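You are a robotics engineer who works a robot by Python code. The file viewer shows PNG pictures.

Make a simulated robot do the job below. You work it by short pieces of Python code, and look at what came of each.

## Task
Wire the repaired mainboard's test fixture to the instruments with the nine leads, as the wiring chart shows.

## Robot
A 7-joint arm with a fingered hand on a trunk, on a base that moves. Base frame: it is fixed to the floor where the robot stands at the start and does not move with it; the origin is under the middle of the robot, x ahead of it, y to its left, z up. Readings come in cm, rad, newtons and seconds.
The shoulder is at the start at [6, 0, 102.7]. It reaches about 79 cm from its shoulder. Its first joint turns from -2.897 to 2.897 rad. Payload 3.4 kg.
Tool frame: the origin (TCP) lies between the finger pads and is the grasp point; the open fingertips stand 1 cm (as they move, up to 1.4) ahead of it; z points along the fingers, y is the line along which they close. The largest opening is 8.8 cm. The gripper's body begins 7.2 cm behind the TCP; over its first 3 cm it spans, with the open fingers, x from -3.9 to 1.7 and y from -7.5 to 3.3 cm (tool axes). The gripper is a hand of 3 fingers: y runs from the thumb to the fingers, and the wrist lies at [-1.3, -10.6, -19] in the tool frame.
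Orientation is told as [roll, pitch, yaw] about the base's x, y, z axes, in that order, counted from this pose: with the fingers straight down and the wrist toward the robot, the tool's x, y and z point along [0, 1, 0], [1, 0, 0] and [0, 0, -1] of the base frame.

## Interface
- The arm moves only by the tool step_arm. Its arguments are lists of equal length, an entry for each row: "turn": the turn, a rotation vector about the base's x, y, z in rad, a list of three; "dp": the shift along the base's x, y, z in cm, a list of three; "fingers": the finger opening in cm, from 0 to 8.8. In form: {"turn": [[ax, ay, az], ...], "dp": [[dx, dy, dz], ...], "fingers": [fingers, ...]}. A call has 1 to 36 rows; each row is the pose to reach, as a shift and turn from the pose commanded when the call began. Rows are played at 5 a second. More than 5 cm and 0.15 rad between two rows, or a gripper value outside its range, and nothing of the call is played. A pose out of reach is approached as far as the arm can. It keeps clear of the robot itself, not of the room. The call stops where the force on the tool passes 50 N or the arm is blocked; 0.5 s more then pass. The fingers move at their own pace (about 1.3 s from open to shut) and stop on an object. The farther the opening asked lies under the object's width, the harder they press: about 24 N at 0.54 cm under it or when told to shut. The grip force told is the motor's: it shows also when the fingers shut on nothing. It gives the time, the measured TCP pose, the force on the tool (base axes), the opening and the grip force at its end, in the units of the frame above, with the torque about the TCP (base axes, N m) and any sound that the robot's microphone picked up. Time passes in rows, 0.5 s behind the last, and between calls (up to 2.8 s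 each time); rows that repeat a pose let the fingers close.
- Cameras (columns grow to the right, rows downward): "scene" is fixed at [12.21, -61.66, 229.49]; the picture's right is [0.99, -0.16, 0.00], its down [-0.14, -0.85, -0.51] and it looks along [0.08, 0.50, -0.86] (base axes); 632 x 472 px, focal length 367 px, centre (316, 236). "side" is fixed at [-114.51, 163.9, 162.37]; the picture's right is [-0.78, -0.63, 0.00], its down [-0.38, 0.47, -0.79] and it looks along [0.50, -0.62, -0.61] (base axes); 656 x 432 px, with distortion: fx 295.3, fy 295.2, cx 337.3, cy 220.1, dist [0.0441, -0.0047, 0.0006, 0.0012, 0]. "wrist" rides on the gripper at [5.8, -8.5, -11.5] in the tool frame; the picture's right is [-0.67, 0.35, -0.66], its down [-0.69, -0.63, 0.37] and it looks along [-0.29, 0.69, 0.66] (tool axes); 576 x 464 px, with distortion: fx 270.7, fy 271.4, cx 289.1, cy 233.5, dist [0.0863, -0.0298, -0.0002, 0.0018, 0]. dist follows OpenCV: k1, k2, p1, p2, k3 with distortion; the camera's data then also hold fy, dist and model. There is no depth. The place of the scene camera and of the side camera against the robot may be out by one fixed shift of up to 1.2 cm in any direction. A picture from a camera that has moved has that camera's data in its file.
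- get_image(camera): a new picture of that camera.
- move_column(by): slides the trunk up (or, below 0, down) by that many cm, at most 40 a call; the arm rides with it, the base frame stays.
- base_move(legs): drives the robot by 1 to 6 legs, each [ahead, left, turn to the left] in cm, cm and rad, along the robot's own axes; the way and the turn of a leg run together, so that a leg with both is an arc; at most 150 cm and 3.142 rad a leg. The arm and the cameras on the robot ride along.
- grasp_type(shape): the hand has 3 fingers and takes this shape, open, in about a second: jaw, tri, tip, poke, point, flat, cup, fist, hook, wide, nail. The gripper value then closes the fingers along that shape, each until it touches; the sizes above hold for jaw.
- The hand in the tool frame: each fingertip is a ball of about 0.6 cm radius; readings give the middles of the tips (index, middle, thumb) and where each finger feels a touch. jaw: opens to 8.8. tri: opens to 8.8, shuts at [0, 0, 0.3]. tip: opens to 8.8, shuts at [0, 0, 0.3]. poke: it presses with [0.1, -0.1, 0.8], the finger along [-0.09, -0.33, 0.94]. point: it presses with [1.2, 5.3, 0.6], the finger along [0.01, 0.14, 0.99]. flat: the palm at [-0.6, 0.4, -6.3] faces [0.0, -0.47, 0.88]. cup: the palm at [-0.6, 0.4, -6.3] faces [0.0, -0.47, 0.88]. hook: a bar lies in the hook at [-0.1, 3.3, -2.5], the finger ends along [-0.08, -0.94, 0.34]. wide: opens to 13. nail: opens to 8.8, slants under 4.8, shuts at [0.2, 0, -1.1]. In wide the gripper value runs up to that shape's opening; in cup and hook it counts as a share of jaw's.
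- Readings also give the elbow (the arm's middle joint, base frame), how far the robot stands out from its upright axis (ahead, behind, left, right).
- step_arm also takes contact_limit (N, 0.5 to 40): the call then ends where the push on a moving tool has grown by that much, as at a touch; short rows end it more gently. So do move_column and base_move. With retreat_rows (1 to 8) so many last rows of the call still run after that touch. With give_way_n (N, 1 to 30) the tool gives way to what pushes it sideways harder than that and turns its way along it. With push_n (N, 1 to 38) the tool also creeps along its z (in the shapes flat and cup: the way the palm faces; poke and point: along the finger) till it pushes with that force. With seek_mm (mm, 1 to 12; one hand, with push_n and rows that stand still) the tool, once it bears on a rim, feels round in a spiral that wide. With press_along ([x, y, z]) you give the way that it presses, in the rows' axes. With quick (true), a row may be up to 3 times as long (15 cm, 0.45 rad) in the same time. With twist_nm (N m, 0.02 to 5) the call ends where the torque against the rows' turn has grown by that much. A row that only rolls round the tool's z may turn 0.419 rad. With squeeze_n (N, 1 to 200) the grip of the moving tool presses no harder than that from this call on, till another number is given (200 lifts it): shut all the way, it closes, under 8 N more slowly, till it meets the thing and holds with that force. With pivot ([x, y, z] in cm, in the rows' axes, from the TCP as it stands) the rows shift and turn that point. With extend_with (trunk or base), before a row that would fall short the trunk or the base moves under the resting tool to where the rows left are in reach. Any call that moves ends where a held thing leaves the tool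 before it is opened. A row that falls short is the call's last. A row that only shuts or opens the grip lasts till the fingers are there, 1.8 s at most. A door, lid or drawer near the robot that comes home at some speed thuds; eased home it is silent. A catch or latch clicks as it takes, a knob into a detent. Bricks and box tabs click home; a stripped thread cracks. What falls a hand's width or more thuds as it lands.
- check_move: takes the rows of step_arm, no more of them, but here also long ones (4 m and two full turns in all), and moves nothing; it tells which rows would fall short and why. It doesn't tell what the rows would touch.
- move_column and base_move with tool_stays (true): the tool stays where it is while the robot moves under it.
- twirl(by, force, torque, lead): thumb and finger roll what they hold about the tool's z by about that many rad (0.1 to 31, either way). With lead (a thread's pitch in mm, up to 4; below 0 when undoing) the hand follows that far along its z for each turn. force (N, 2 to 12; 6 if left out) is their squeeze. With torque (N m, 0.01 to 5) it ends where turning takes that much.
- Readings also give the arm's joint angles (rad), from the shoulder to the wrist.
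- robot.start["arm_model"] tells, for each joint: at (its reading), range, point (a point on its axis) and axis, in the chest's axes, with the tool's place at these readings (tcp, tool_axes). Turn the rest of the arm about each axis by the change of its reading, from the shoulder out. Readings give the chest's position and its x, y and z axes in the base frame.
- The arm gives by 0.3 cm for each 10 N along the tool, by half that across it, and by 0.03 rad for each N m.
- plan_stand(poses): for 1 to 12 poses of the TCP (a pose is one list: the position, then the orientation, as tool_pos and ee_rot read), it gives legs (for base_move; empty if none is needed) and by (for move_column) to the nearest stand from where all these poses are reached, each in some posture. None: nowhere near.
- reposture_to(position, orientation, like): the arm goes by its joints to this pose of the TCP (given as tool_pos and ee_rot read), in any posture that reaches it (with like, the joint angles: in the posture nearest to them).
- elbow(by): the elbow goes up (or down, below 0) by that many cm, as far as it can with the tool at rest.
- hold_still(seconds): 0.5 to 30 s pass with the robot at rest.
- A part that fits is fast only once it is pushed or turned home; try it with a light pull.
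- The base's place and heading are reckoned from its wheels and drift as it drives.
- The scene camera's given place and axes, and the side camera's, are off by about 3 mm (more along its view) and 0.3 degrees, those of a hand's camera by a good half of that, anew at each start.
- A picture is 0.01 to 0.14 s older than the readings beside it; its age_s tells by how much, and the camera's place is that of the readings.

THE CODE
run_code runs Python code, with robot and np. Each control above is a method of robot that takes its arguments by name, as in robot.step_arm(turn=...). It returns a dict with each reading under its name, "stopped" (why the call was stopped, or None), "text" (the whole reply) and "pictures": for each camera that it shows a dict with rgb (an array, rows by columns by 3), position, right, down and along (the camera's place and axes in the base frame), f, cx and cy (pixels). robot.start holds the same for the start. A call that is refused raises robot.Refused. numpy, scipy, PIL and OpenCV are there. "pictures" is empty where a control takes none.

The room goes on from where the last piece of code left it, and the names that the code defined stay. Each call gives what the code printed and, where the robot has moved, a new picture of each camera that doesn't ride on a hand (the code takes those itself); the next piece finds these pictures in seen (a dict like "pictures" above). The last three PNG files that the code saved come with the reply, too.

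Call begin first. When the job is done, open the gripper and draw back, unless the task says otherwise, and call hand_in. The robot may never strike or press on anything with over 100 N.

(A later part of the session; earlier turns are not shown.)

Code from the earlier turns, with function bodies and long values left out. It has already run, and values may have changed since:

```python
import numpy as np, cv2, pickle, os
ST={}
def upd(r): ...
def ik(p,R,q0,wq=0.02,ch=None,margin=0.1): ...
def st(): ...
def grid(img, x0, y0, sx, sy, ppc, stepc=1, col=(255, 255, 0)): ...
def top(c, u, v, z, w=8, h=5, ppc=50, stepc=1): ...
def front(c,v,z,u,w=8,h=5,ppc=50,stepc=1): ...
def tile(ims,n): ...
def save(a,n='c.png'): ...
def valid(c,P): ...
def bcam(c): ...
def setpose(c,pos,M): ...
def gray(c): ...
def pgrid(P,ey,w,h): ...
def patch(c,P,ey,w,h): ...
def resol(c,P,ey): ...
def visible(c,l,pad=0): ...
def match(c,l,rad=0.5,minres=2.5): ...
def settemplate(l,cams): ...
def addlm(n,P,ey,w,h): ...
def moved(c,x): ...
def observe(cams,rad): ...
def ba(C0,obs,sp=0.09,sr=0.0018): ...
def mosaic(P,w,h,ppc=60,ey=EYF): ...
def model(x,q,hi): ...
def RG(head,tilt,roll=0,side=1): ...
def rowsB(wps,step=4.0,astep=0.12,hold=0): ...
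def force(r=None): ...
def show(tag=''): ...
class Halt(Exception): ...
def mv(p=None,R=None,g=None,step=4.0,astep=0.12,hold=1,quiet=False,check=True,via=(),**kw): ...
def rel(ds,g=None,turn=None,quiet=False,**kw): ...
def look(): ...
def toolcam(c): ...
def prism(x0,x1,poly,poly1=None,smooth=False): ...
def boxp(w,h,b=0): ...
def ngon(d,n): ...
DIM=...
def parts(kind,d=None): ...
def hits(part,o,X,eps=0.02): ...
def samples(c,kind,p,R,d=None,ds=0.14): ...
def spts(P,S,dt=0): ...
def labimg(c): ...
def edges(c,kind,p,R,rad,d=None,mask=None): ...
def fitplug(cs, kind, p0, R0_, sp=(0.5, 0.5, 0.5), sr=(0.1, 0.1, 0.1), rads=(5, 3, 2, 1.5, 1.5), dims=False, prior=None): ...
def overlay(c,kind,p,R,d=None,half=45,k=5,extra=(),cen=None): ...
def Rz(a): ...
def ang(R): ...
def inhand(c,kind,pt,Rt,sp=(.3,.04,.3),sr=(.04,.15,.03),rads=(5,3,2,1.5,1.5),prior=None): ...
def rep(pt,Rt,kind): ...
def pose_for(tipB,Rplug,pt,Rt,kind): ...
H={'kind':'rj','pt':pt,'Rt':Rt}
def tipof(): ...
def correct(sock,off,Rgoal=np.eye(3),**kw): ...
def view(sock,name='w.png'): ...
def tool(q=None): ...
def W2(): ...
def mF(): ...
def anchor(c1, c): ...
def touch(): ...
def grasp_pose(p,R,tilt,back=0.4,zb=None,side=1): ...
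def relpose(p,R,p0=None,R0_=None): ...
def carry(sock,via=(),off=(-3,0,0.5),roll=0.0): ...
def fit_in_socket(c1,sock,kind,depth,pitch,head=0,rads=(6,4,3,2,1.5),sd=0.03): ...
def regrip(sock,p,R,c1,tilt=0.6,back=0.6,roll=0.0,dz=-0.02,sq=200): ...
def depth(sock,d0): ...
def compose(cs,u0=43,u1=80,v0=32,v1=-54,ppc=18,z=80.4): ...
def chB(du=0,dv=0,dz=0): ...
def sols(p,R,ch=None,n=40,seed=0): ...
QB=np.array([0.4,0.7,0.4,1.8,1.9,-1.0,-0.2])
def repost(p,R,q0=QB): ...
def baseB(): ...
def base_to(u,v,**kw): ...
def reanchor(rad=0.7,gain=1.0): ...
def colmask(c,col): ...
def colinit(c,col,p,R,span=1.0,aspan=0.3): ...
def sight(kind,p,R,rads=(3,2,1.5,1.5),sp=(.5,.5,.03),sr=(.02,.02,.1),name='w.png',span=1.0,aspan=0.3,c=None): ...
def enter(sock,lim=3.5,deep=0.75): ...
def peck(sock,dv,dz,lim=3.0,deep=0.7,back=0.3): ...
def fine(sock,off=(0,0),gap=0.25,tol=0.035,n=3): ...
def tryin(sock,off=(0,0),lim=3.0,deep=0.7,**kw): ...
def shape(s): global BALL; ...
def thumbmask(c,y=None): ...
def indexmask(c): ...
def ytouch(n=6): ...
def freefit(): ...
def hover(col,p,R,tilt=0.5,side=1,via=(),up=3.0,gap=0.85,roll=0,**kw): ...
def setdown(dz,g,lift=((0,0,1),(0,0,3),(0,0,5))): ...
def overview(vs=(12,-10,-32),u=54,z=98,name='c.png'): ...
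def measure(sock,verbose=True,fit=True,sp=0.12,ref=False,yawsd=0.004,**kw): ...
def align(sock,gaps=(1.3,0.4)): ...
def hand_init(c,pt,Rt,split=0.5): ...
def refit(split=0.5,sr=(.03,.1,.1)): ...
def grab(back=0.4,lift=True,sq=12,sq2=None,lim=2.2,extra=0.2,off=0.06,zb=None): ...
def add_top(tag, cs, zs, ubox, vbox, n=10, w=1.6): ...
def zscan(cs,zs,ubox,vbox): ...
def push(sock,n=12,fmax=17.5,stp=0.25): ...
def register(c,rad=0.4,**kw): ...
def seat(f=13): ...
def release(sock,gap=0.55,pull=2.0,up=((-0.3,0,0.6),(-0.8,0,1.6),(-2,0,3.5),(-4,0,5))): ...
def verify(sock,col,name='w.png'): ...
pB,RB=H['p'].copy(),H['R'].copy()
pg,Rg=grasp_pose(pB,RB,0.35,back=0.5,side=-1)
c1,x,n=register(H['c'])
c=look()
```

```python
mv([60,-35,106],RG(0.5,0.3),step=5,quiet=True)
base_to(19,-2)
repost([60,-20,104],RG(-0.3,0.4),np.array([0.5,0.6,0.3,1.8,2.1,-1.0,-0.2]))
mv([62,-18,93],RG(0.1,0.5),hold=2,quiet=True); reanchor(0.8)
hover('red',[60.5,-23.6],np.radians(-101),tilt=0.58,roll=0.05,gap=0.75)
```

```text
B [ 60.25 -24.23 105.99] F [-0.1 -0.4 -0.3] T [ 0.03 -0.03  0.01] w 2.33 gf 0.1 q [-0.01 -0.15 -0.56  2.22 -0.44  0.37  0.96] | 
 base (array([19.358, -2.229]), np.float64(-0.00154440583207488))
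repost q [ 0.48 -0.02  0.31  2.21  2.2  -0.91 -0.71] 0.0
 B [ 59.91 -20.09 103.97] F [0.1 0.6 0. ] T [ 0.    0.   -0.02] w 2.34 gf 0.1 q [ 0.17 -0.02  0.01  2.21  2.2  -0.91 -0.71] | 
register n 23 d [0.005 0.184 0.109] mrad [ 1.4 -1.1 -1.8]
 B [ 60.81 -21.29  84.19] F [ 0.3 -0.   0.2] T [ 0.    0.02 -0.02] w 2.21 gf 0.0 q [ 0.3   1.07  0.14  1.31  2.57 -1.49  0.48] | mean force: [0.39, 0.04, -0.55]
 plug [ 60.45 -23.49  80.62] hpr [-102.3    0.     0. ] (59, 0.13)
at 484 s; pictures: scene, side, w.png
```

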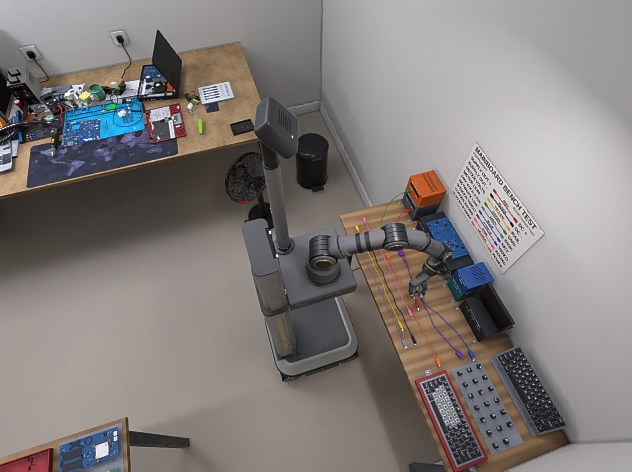

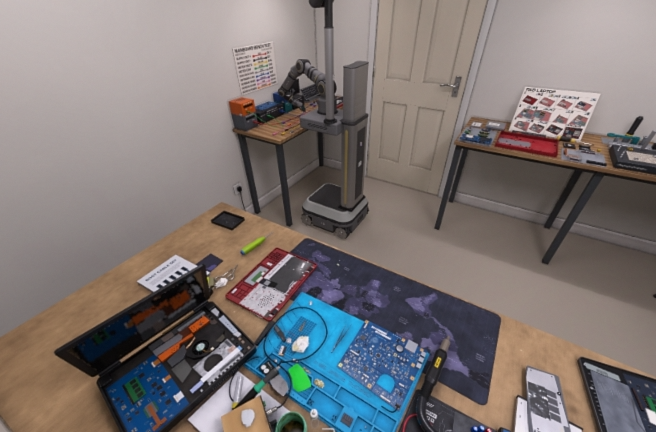

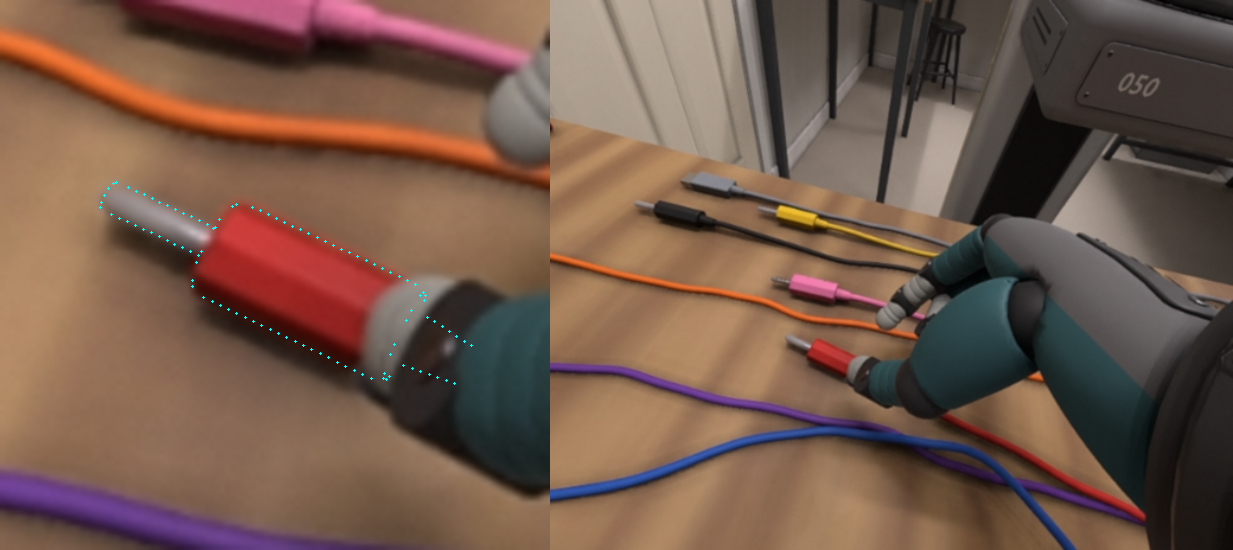

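```python
grab(sq=7,off=0.02,lim=2.8)
mv([60,14,95],RG(0.2,0.58),via=[(np.array([59,-16,91.]),RG(-1.2,0.58)),(np.array([60,0,97.]),RG(-0.4,0.58))],step=4.5,astep=0.14,hold=0)
carry('DC+',off=(-2,0,0.3))
o=refit(0.5); align('DC+',gaps=(0.4,))
```

```text
B [ 60.59 -22.97  81.04] F [ 0.3 -0.3  2.4] T [0.01 0.05 0.01] w 1.91 gf 0.0 q [ 0.32  1.17  0.13  1.23  2.56 -1.46  0.48] | touch: [[-0.34, 1.56, 0.9], -, -] ; stopped in row 8: the force on the tool changed by as much as was asked; the commanded pose now lies on the row's line, as far along as the tool got
 B [ 60.6  -22.96  81.  ] F [-0.9  0.   0.1] T [ 0.01 -0.03 -0.01] w 0.94 gf 2.4 q [ 0.34  1.17  0.16  1.23  2.53 -1.47  0.49] | mean force: [-0.17, 0.23, 1.21] ; touch: [[0.05, 0.58, 0.41], -, [0.07, -0.74, 0.31]]
 in tool [ 0.208 -0.082  0.692] axis [ 0.835 -0.007  0.55 ] | bench tip [ 59.964 -26.489  80.532] head/pitch/roll deg [-101.9    0.1   -0. ]
(49, 0.13) touch [-0.08  -0.015] [[0.13, 1.01, 0.34], [-0.73, -0.34, -4.48], [0.06, -1.3, 0.22]]
 B [ 60.73 -23.16  84.09] F [ 0.5  0.  -0.3] T [ 0.01 -0.01  0.  ] w 0.93 gf 3.1 q [ 0.35  1.09  0.17  1.28  2.53 -1.51  0.48] | mean force: [-0.12, 0.43, -0.07] ; touch: [[0.02, 0.49, 0.46], -, [-0.18, -0.68, 0.37]]
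 in tool [ 0.196 -0.089  0.695] axis [ 0.856 -0.019  0.517] | bench tip [ 60.136 -26.677  83.727] head/pitch/roll deg [-101.3   -2.1   -0. ]
(58, 0.15) touch [-0.088  0.078] [[0.03, 0.96, 0.33], [-0.73, -0.34, -4.48], [0.06, -1.3, 0.22]]
 B [59.87 13.85 94.91] F [ 0.7 -0.3  0.4] T [ 0.03 -0.03  0.03] w 1.08 gf 2.9 q [-0.25  0.42  0.64  2.2   1.87 -1.19  0.18] | touch: [[0.02, 0.6, 0.38], -, [-0.07, -0.7, 0.3]]
 B [71.63  7.09 85.19] F [ 0.5 -0.3 -1. ] T [ 0.01 -0.02  0.  ] w 1.11 gf 3.3 q [-0.18  0.88  0.4   1.74  1.73 -1.13  0.12] | mean force: [0.69, 0.28, -0.56] ; touch: [[0.04, 0.46, 0.37], -, [0.03, -0.72, 0.29]]
 in tool [ 0.22  -0.09   0.718] axis [ 0.851 -0.038  0.523] | bench tip [75.217  7.244 84.663] head/pitch/roll deg [ 1.3  0.4 -3. ]
(58, 0.12) touch [-0.089  0.058] [[0.1, 1.04, 0.18], [-0.73, -0.34, -4.48], [0.06, -1.3, 0.22]]
 tip [-1.96  0.27  0.28] hpr [ 1.2  0.4 -3. ] (57, 0.1) lm 27 d [0.12 0.12 0.04] pt [ 0.23 -0.1   0.7 ] ax [ 0.851 -0.038  0.523] w 1.11 gf 3.3
 tip [-0.46  0.06 -0.01] hpr [ 0.1  0.5 -3.1] (44, 0.12) lm 24 d [-0.04  0.03 -0.08] pt [ 0.23 -0.11  0.7 ] ax [ 0.85  -0.038  0.525] w 1.07 gf 3.3
at 498 s; pictures: scene, side, w.png
```

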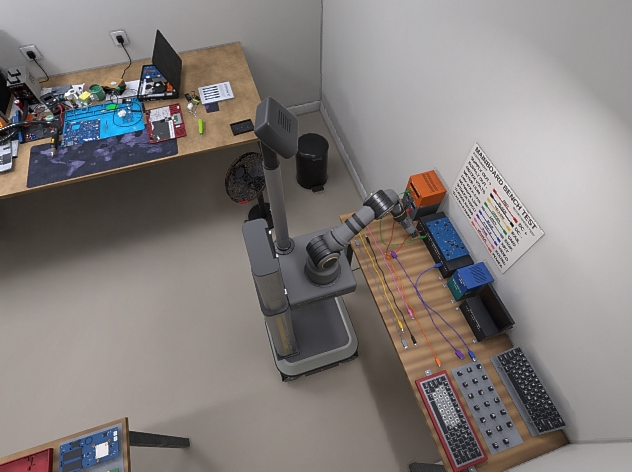

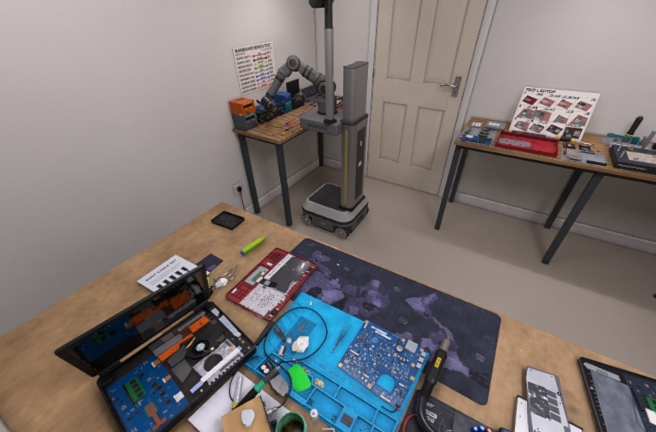

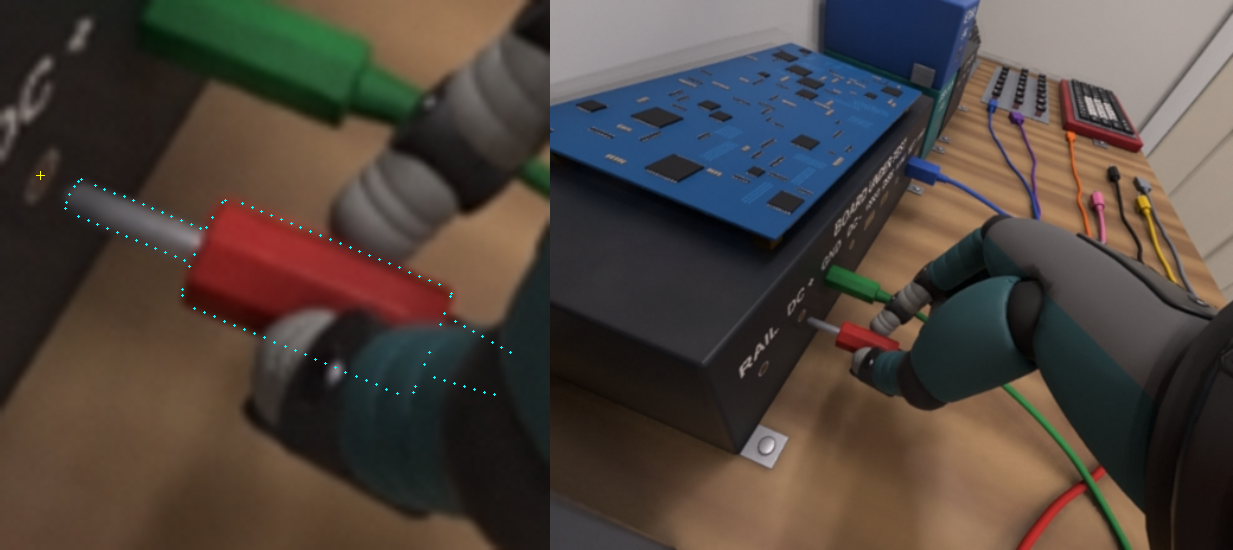

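```python
d=tryin('DC+',lim=2.5,tol=0.04,n=2); view('DC+'); print(d)
```

```text
tip [-0.46  0.06 -0.03] hpr [ 0.1  0.8 -3.1] (43, 0.12) lm 24 d [-0.04  0.03 -0.08] pt [ 0.22 -0.11  0.7 ] ax [ 0.848 -0.038  0.529] w 1.07 gf 3.3
 tip [-0.2  -0.    0.25] hpr [ 0.2 -2.5 -3.1] (44, 0.24) lm 23 d [-0.11  0.03  0.06] pt [ 0.29 -0.12  0.69] ax [ 0.876 -0.04   0.48 ] w 1.07 gf 3.5
 tip [-0.2   0.01  0.03] hpr [ 0.3 -3.4 -3.1] (44, 0.26) lm 24 d [-0.01  0.03 -0.05] pt [ 0.31 -0.12  0.71] ax [ 0.884 -0.041  0.466] w 1.07 gf 3.6
 B [74.16  7.02 84.77] F [-0.5  0.5  0.4] T [-0.03  0.   -0.02] w 0.91 gf 4.3 q [-0.18  0.95  0.39  1.62  1.74 -1.14  0.06] | touch: [[-0.01, 0.7, 0.33], -, [0.04, -0.71, 0.43]] ; stopped in row 9: the force on the tool changed by as much as was asked; the commanded pose now lies on the row's line, as far along as the tool got
 tip [ 0.57  0.04 -0.01] hpr [ 0.3 -3.4 -3.1] None lm 22 d [ 0.05  0.02 -0.07] pt [ 0.31 -0.12  0.71] ax [ 0.884 -0.041  0.466] w 0.91 gf 4.3
0.571982825836244
at 503 s; pictures: scene, side, w.png
```

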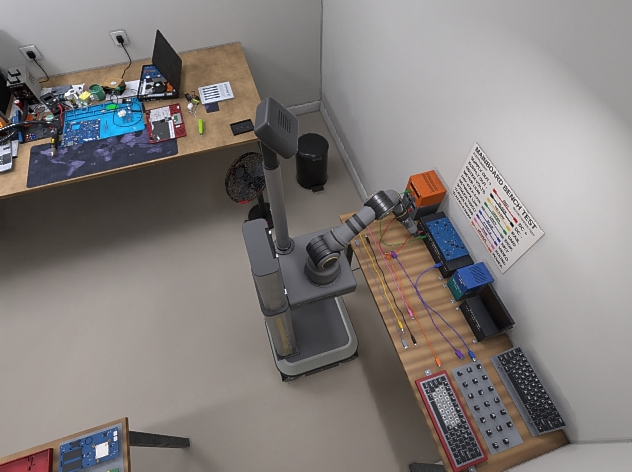

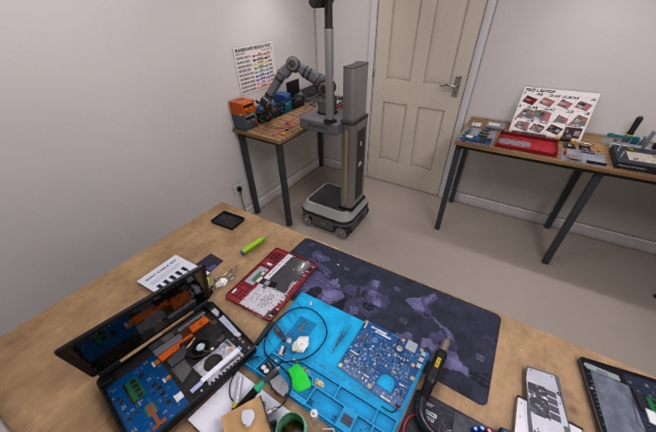

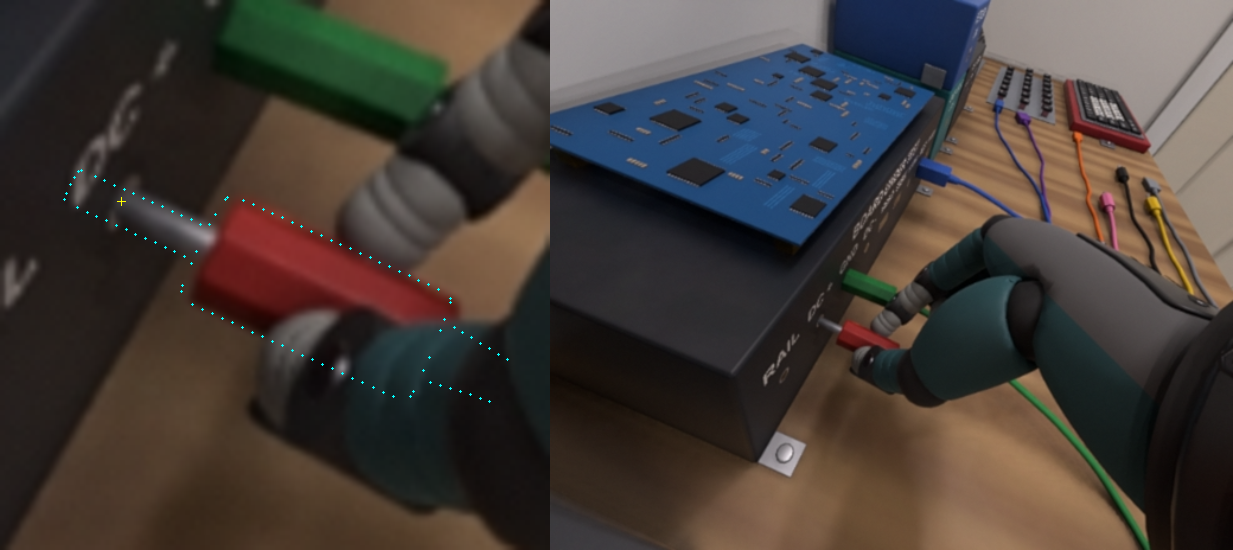

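```python
import inspect
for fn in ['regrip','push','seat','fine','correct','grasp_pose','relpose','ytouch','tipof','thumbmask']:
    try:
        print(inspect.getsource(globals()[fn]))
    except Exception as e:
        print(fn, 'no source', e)
print(DIM)
c=look(); save(c['rgb'],'w.png'); show()
```

```text
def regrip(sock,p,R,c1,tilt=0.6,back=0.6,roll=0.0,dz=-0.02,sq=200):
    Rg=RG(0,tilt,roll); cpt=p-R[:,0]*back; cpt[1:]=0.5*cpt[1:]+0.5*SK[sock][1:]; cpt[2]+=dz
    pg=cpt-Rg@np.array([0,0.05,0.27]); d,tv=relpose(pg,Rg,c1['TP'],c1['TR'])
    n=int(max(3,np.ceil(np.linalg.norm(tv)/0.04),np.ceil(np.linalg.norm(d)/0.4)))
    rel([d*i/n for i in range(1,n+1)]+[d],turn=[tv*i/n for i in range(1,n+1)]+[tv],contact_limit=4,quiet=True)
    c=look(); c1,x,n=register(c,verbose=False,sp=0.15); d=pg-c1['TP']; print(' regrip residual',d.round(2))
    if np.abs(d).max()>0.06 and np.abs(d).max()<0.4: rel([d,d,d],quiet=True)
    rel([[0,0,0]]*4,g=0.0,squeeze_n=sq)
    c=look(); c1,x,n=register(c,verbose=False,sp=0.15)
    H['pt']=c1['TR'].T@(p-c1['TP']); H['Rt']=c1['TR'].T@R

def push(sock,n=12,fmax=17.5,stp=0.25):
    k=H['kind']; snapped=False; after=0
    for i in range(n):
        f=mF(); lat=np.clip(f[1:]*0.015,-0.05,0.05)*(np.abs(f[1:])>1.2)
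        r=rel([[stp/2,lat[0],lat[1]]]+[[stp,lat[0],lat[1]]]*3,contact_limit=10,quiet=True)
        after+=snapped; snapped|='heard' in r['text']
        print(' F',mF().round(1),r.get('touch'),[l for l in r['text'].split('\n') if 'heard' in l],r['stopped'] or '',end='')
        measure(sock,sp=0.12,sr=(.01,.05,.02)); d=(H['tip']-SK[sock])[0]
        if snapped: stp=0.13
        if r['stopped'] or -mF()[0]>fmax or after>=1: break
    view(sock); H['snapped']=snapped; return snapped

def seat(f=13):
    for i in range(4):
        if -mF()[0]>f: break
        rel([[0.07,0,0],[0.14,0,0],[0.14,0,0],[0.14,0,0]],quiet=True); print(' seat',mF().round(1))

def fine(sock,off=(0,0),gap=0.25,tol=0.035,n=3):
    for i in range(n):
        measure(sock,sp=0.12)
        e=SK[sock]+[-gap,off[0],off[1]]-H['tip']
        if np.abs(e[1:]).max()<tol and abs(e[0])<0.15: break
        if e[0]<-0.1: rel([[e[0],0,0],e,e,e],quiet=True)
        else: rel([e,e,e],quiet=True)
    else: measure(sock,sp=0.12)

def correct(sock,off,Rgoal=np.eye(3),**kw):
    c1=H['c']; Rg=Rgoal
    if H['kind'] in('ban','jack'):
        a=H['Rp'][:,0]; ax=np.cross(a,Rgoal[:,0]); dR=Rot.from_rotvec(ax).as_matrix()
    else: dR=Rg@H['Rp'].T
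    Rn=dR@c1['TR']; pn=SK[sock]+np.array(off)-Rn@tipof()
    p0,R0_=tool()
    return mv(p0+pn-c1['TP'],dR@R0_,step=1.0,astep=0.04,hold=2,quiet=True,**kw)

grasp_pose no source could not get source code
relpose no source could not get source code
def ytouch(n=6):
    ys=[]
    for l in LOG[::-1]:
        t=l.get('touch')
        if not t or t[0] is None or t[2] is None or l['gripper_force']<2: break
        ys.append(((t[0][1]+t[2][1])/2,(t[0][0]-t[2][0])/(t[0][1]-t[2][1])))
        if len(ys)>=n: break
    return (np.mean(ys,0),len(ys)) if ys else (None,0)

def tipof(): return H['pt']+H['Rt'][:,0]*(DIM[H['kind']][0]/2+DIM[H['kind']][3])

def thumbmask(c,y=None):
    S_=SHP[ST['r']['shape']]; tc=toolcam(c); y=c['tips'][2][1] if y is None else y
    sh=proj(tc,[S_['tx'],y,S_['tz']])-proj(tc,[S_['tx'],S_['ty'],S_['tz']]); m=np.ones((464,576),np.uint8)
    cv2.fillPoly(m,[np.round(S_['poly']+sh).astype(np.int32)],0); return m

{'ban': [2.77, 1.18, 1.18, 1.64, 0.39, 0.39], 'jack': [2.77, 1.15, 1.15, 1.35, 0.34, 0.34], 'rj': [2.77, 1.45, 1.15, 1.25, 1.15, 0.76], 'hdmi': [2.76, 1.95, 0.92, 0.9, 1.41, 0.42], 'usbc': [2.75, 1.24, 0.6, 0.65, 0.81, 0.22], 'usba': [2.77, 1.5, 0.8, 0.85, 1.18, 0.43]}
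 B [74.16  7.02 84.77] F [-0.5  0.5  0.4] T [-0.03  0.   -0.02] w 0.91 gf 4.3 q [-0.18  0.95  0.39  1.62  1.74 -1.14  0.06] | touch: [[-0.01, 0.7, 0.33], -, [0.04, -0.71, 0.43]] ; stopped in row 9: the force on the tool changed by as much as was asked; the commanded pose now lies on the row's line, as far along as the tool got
at 503 s; pictures: w.png
```

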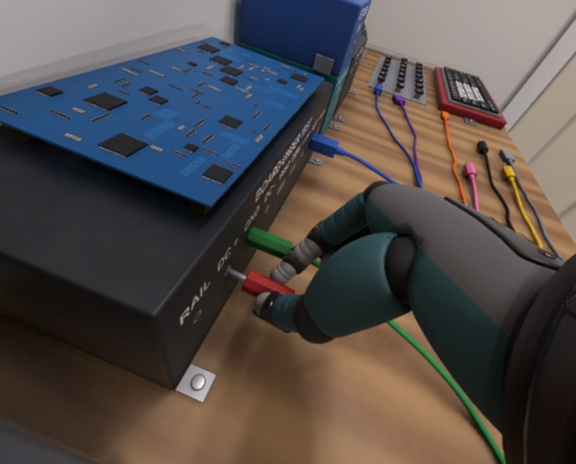

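```python
rel([[0,0,0]]*4,g=1.9)
c=look(); c1,x,n=register(c); c1['pmask']=thumbmask(c1)
p,R=fit_in_socket(c1,'DC+','ban',0.45,0,0)
save(np.hstack([overlay(c1,'ban',p,R,half=55),cv2.resize(c1['rgb'],(683,550))]),'w.png')
```

```text
B [74.15  7.03 84.76] F [0.4 0.  0.3] T [-0.01 -0.01  0.02] w 1.82 gf 0.1 q [-0.18  0.95  0.39  1.62  1.74 -1.14  0.06] | mean force: [0.05, -0.06, 0.1]
register n 21 d [ 0.049  0.015 -0.068] mrad [ 1.2 -0.3 -1.7]
 depth 0.42 p [74.69  7.15 84.35] hpr [-1.2 -2.   0.1] (35, 0.1)
at 505 s; pictures: scene, side, w.png
```

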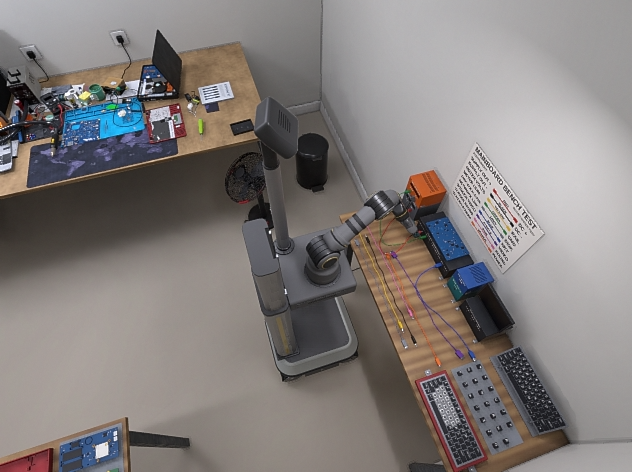

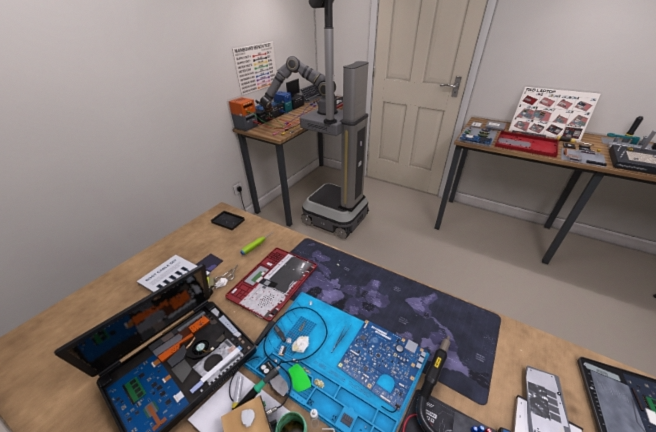

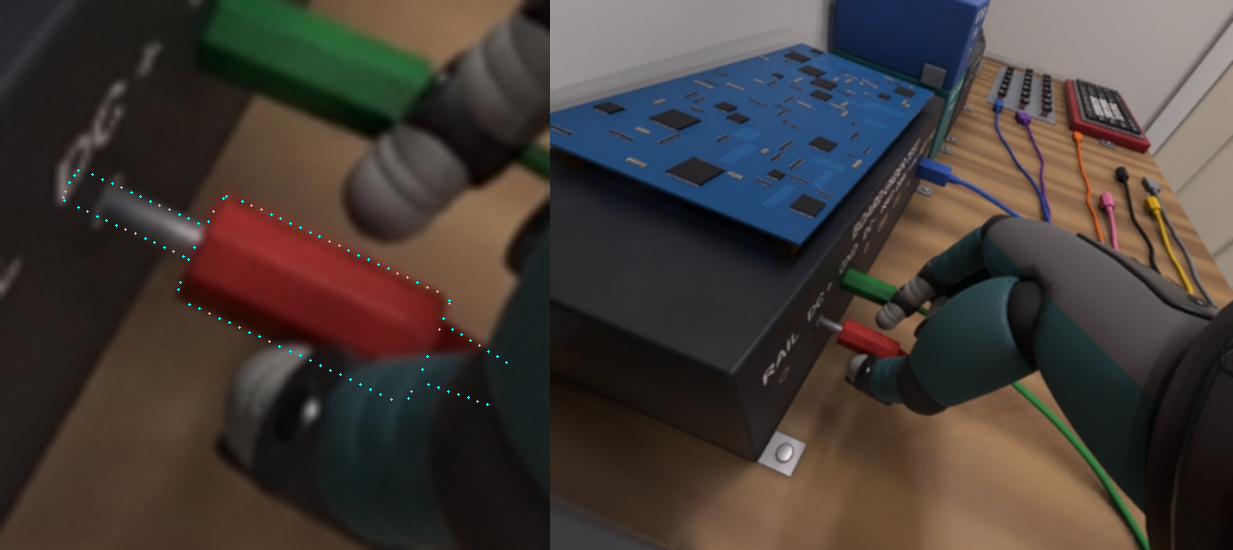

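```python
regrip('DC+',p,R,c1,tilt=0.6)
H.pop('bias',None)
print(ST['r'].get('touch'),ST['r']['gripper_width'],ST['r']['gripper_force'])
push('DC+')
```

```text
regrip residual [ 0.01  0.01 -0.04]
 B [73.91  7.14 84.7 ] F [ 0.6 -0.6 -0.3] T [0.03 0.01 0.  ] w 0.73 gf 10.8 q [-0.19  0.93  0.37  1.69  1.66 -1.1   0.16] | mean force: [-0.06, -0.59, 0.44] ; touch: [[0.0, 0.57, 0.33], -, [0.0, -0.6, 0.26]]
[[0.0, 0.57, 0.33], None, [0.0, -0.6, 0.26]] 0.73 10.8
 F [-3.5 -0.7  0.6] [[-0.06, 0.57, 0.48], None, [-0.08, -0.53, 0.29]] []  tip [ 0.45  0.   -0.15] hpr [-1.1 -1.9  0.1] (25, 0.28) lm 23 d [ 0.04  0.08 -0.03] pt [0.37 0.01 0.76] ax [0.845 0.019 0.535] w 0.66 gf 24.0
 F [-8.2 -1.   0.7] [[-0.05, 0.55, 0.35], None, [-0.12, -0.44, 0.32]] []  tip [ 0.47 -0.02 -0.15] hpr [-1.1 -3.  -0. ] (30, 0.16) lm 22 d [-0.03  0.12 -0.06] pt [0.29 0.03 0.77] ax [0.856 0.019 0.517] w 0.63 gf 23.7
 F [-12.1  -1.6   1.4] [[0.0, 0.67, 0.34], None, [-0.18, -0.49, 0.29]] []  tip [ 0.53 -0.11 -0.18] hpr [-1.3 -3.7 -0. ] (28, 0.16) lm 23 d [ 0.15  0.06 -0.04] pt [0.18 0.04 0.79] ax [0.862 0.019 0.506] w 0.63 gf 23.5
 F [-13.1  -1.7   1.8] [[0.04, 0.62, 0.42], None, [-0.17, -0.54, 0.36]] []  tip [ 0.8  -0.09 -0.11] hpr [-1.3 -3.5 -0. ] (29, 0.14) lm 23 d [ 0.04  0.   -0.12] pt [0.22 0.05 0.83] ax [0.861 0.019 0.508] w 0.66 gf 23.9
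 F [-12.4  -1.4   2.7] [[0.08, 0.62, 0.36], None, [-0.07, -0.52, 0.29]] []  tip [ 0.98 -0.09 -0.06] hpr [-1.2 -2.7 -0. ] (28, 0.14) lm 22 d [ 0.12 -0.06 -0.06] pt [0.17 0.05 0.83] ax [0.854 0.019 0.521] w 0.66 gf 24.1
 F [-15.5  -1.9   3.6] [[-0.05, 0.59, 0.35], None, [-0.03, -0.51, 0.3]] []  tip [ 1.06 -0.1  -0.03] hpr [-1.3 -2.7 -0. ] (27, 0.22) lm 21 d [-0.06 -0.01 -0.13] pt [0.12 0.05 0.82] ax [0.854 0.019 0.521] w 0.66 gf 24.1
 F [-12.6  -0.8   3.3] [[-0.02, 0.55, 0.41], None, [-0.05, -0.58, 0.26]] ['heard: snap']  tip [ 1.64 -0.11 -0.04] hpr [-1.1 -2.1 -0. ] (26, 0.21) lm 20 d [ 0.09 -0.02 -0.08] pt [0.18 0.04 0.87] ax [0.847 0.019 0.531] w 0.67 gf 24.2
 F [-11.6  -0.8   3. ] [[0.0, 0.67, 0.49], None, [-0.04, -0.66, 0.25]] []  tip [ 1.67 -0.11 -0.03] hpr [-1.1 -2.2  0. ] (26, 0.28) lm 20 d [ 0.08 -0.02 -0.07] pt [0.18 0.04 0.88] ax [0.847 0.019 0.531] w 0.67 gf 24.2
at 516 s; pictures: scene, side, w.png
```

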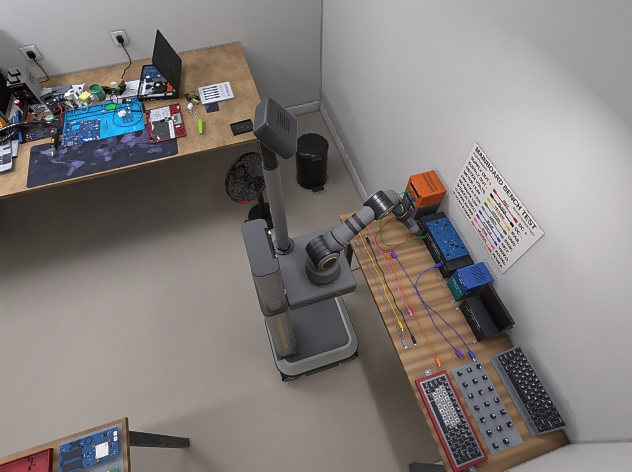

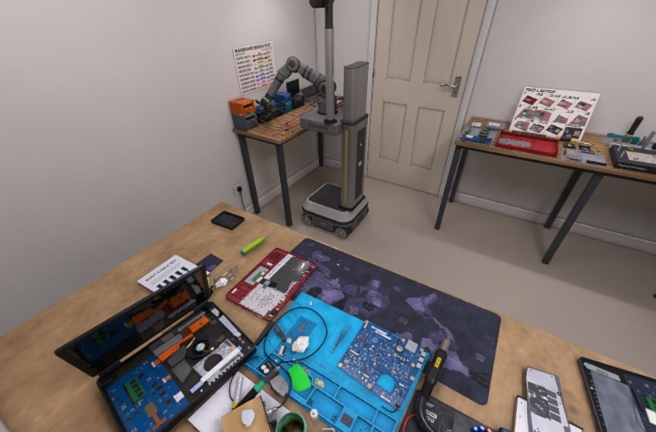

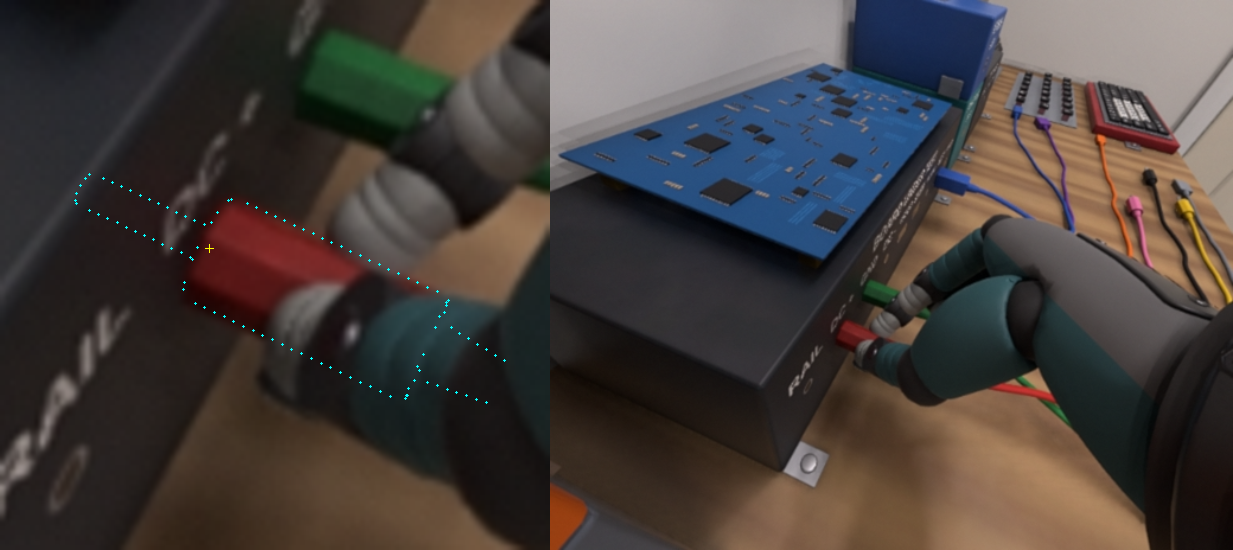

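```python
seat(); release('DC+'); verify('DC+','red','v.png')
pics=[]
mv([64,6,97],RG(0.3,0.3),via=[([66,7,93],RG(0,0.5))],hold=2); pics.append(look())
for v,hd in((14,0.8),(0,0.8),(-14,0.8),(-28,0.7)):
    try:
        mv([62,v,98],RG(hd,0.1),hold=2); pics.append(look())
    except Exception as e: print(v,e)
save(compose(pics),'top.png'); save(pics[2]['rgb'],'w.png')
```

```text
seat [-14.1  -1.4   2.7]
 pull test [ 2.6 -0.9  1.7] None
 B [75.13  7.08 84.87] F [0.7 0.5 0. ] T [ 0.01 -0.02  0.  ] w 1.65 gf 0.1 q [-0.19  0.95  0.36  1.64  1.67 -1.1   0.12] | mean force: [0.3, 0.36, -0.18]
 B [71.17  7.04 89.83] F [ 0.   0.1 -0.8] T [ 0.    0.01 -0.01] w 1.92 gf 0.1 q [-0.16  0.72  0.42  1.86  1.74 -1.13  0.13] | 
register n 26 d [-0.061  0.026 -0.058] mrad [1.5 1.3 0.6]
 gap to the front -0.01 (63, 0.23)
 B [63.93  6.19 97.16] F [ 0.2  1.  -0.5] T [-0.02 -0.03 -0.03] w 1.92 gf 0.0 q [ 0.05  0.27  0.6   2.14  2.06 -1.   -0.52] | mean force: [-0.41, 0.2, 0.29]
 B [62.03 13.82 97.81] F [-0.5 -0.3 -1.1] T [-0.   -0.03  0.01] w 1.92 gf 0.0 q [-0.    0.28  0.71  2.08  2.08 -0.99 -0.96] | mean force: [0.44, 0.48, -0.3]
 B [61.96  0.01 97.98] F [-0.4  0.9  0.2] T [ 0.    0.01 -0.01] w 1.92 gf 0.1 q [ 0.28  0.01  0.55  2.34  2.13 -0.6  -1.26] | mean force: [-0.14, -0.57, -0.18]
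 B [ 61.88 -14.05  98.09] F [-0.4  0.7  0.2] T [-0.    0.04 -0.02] w 1.92 gf 0.0 q [ 0.5  -0.    0.26  2.35  2.22 -0.3  -1.75] | mean force: [-0.06, -0.06, -0.15]
 B [ 62.09 -27.77  97.89] F [ 0.1 -0.8 -0.2] T [-0.01 -0.01  0.  ] w 1.92 gf 0.1 q [ 0.82  0.21  0.22  2.1   2.58 -0.21 -2.35] | mean force: [0.0, -0.35, -0.42]
at 535 s; pictures: scene, side, v.png, top.png, w.png
```

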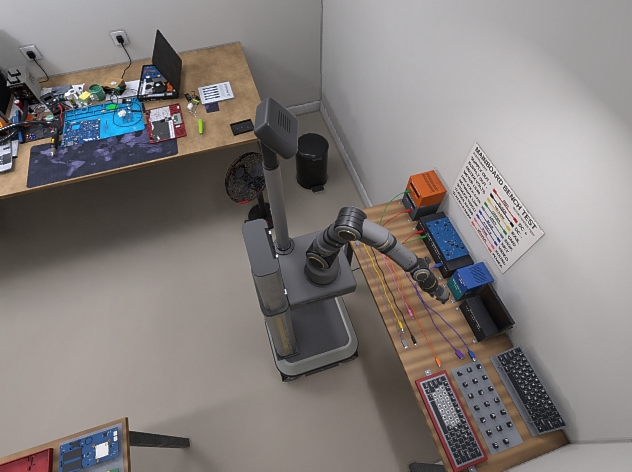

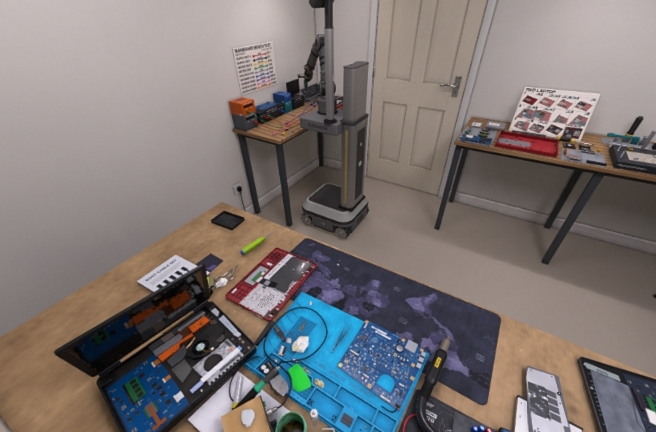

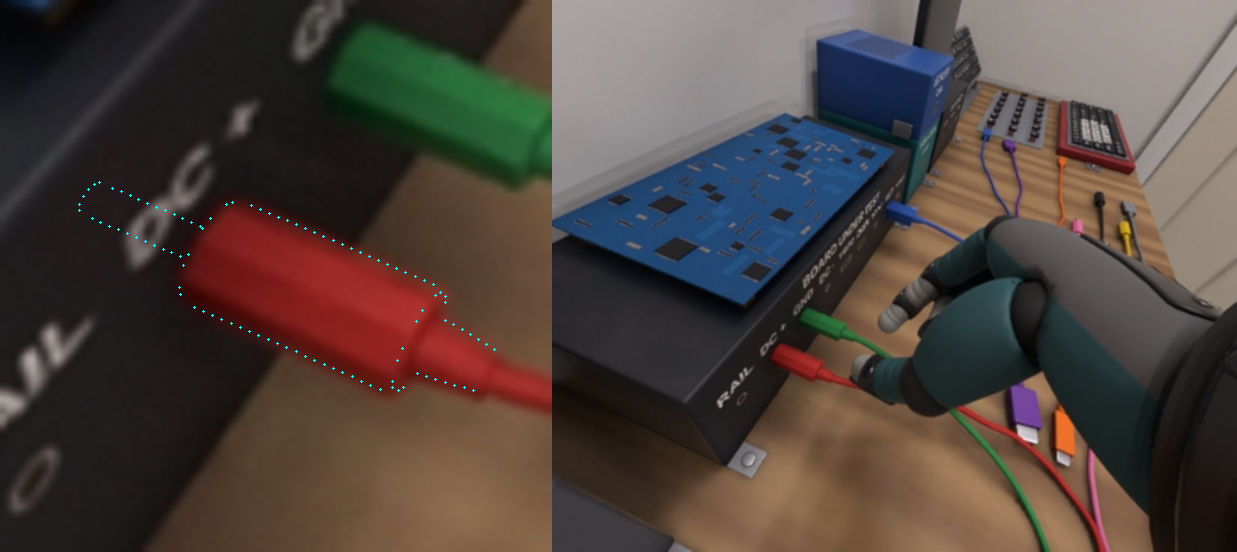

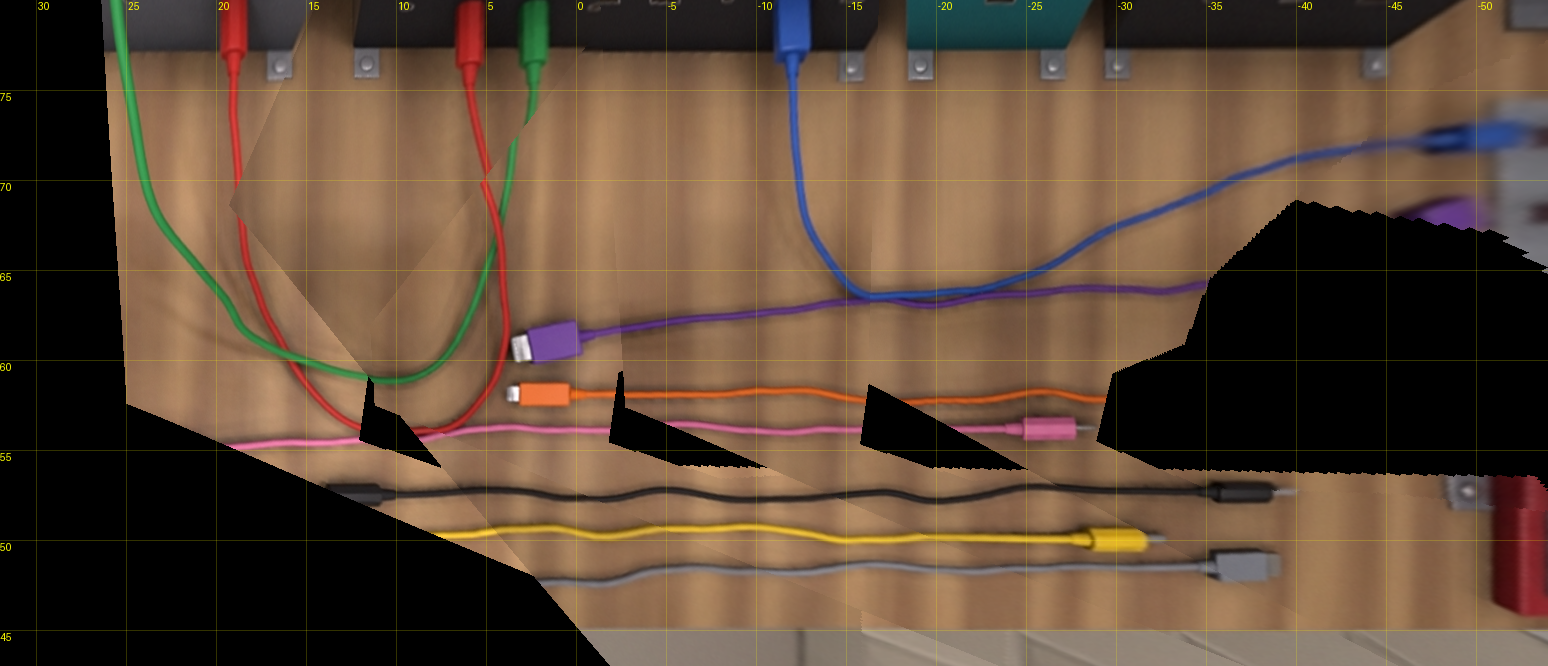

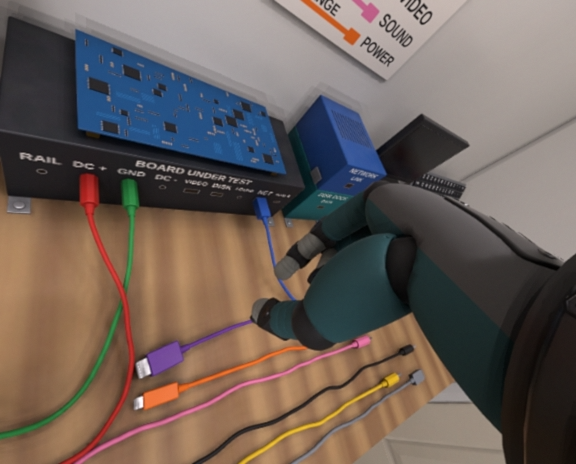

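```python
hover('purple',[61.0,1.2],np.radians(98),tilt=0.5,via=[([62,-14,98],RG(0.8,0.1)),([62,0,96],RG(0.9,0.3))],gap=0.6)
print(H['p'],np.degrees(ang(H['R'])))
```

```text
B [61.38 -1.12 83.96] F [-0.2 -0.7 -0.8] T [-0.03 -0.03  0.03] w 2.81 gf 0.1 q [ 1.36  1.06  0.98  2.26 -1.32  0.02  0.58] | mean force: [0.27, -0.18, -0.82]
 plug [60.88  1.33 80.48] hpr [101.6  -0.3  -0.4] (116, 0.16)
[60.875  1.334 80.484] [101.603  -0.309  -0.36 ]
at 539 s; pictures: scene, side, w.png
```

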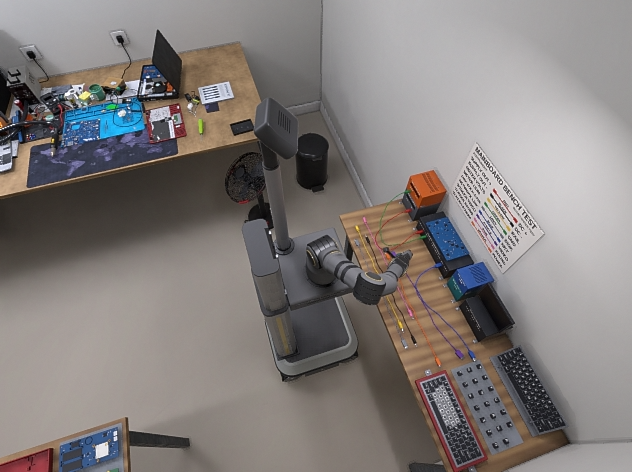

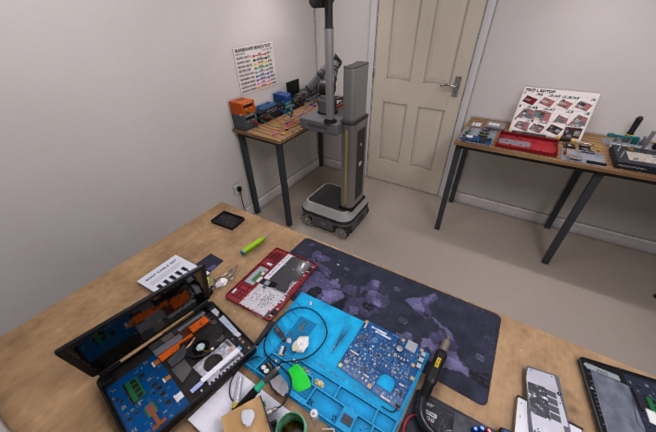

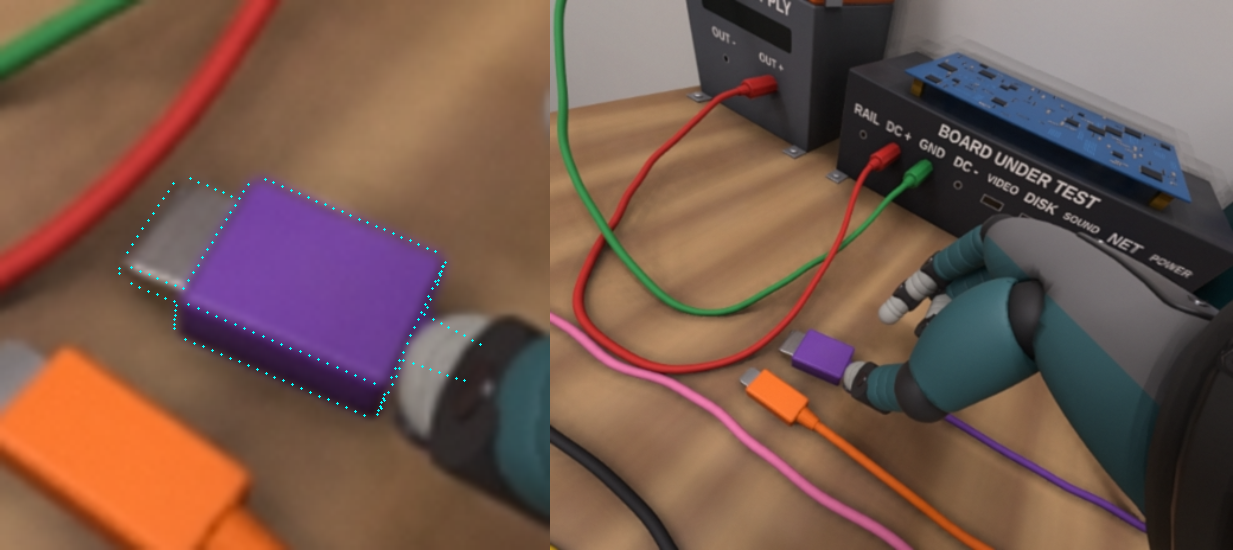

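```python
print(QB, baseB())
for nm,p_,R_ in (('pick',[61,1,80.8],RG(1.77,0.5)),('high',[62,-2,104],RG(1.0,0.5)),('sock',[74,-2,84.7],RG(0,0.5))):
    for q0 in (QB,np.array([1.36,1.06,0.98,2.26,-1.32,0.02,0.58])):
        q,e,pts=ik(np.array(p_,float),R_,q0,ch=chB()); print(nm,q.round(2),round(e,3))
print(robot.start['arm_model'])
```

```text
[ 0.4  0.7  0.4  1.8  1.9 -1.  -0.2] (array([19.378, -2.009]), np.float64(-0.002624904126960065))
pick [ 1.29  1.18  0.91  2.23  0.57 -0.05 -1.42] 0.0
pick [ 1.16  1.04  0.8   2.23 -1.21 -0.13  0.47] 0.0
high [ 0.56 -0.33  0.41  2.47  1.03  0.25 -0.3 ] 3.517
high [ 1.91  0.85  2.03  2.47 -1.54  0.68  1.84] 3.429
sock [ 0.09  0.86  0.42  1.8   1.58 -1.02  0.01] 0.0
sock [ 0.68  1.51  1.25  1.8   0.89 -1.7  -0.23] 0.0
{'at': [0.12619, -0.47211, -0.17157, 1.87309, 0.11537, 1.11666, -0.32184], 'range': [[-2.86234, 2.86234], [-1.46608, 2.05949], [-2.56563, 2.56563], [0.03491, 2.56563], [-2.86234, 2.86234], [-2.00713, 2.00713], [-3.00197, 3.00197]], 'point': [[6.07, -0.04, -15.32], [6.08, -0.05, 0.03], [2.56, 0.4, 6.99], [-2.74, 0.47, 24.76], [6.05, -2.45, 29.74], [26.01, -8.46, 33.16], [30.21, -8.45, 27.56]], 'axis': [[-0.0008, 0.0004, -1.0], [0.1258, 0.9921, 0.0003], [-0.4505, 0.0568, 0.8909], [0.2749, 0.9583, 0.0779], [0.945, -0.2843, 0.1618], [0.2527, 0.9486, 0.1906], [0.6011, 0.0004, -0.7992]], 'slides': [False, False, False, False, False, False, False], 'tcp': [36.58, -7.18, 14.17], 'tool_axes': [[-0.0001, 1.0, 0.0004], [1.0, 0.0001, -0.0009], [-0.0009, 0.0004, -1.0]]}
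at 539 s; pictures: none, as the robot has not moved
```

```python
grab(back=0.45,sq=15,sq2=30)
```

```text
B [61.09  0.82 81.15] F [ 1.5 -0.4  3.5] T [-0.02  0.03  0.03] w 2.65 gf 0.1 q [ 1.16  1.04  0.8   2.22 -1.26 -0.12  0.53] | touch: [-, -, [-0.56, -1.93, 1.03]] ; stopped in row 11: the force on the tool changed by as much as was asked; the commanded pose now lies on the row's line, as far along as the tool got
 B [61.11  0.82 81.16] F [ 1.  -0.2  0.2] T [ 0.01 -0.    0.  ] w 1.56 gf 6.9 q [ 1.16  1.04  0.8   2.22 -1.26 -0.12  0.53] | mean force: [-0.02, -0.03, 0.71] ; touch: [[0.02, 1.17, 0.3], -, [-0.02, -0.83, 0.36]]
 in tool [0.199 0.168 0.713] axis [ 0.879 -0.014  0.477] | bench tip [60.693  3.591 80.627] head/pitch/roll deg [102.1  -0.1  -1. ]
(69, 0.16) touch [0.17 0.02] [[0.05, 1.56, 0.3], [-0.74, -0.31, -4.63], [-0.05, -1.35, 0.31]]
 B [61.15  0.79 84.01] F [-0.5  0.4 -0.4] T [ 0.01  0.01 -0.01] w 1.51 gf 10.9 q [ 1.32  1.07  0.99  2.27 -1.32  0.04  0.56] | mean force: [0.15, 0.18, 0.38] ; touch: [[-0.04, 1.07, 0.31], -, [0.03, -0.88, 0.19]]
 in tool [0.193 0.13  0.672] axis [0.884 0.004 0.467] | bench tip [60.746  3.53  83.537] head/pitch/roll deg [101.1  -0.7  -1. ]
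(73, 0.08) touch [ 0.133 -0.008] [[0.03, 1.37, 0.3], [-0.7, -0.14, -4.89], [-0.01, -1.23, 0.21]]
at 546 s; pictures: scene, side, w.png
```

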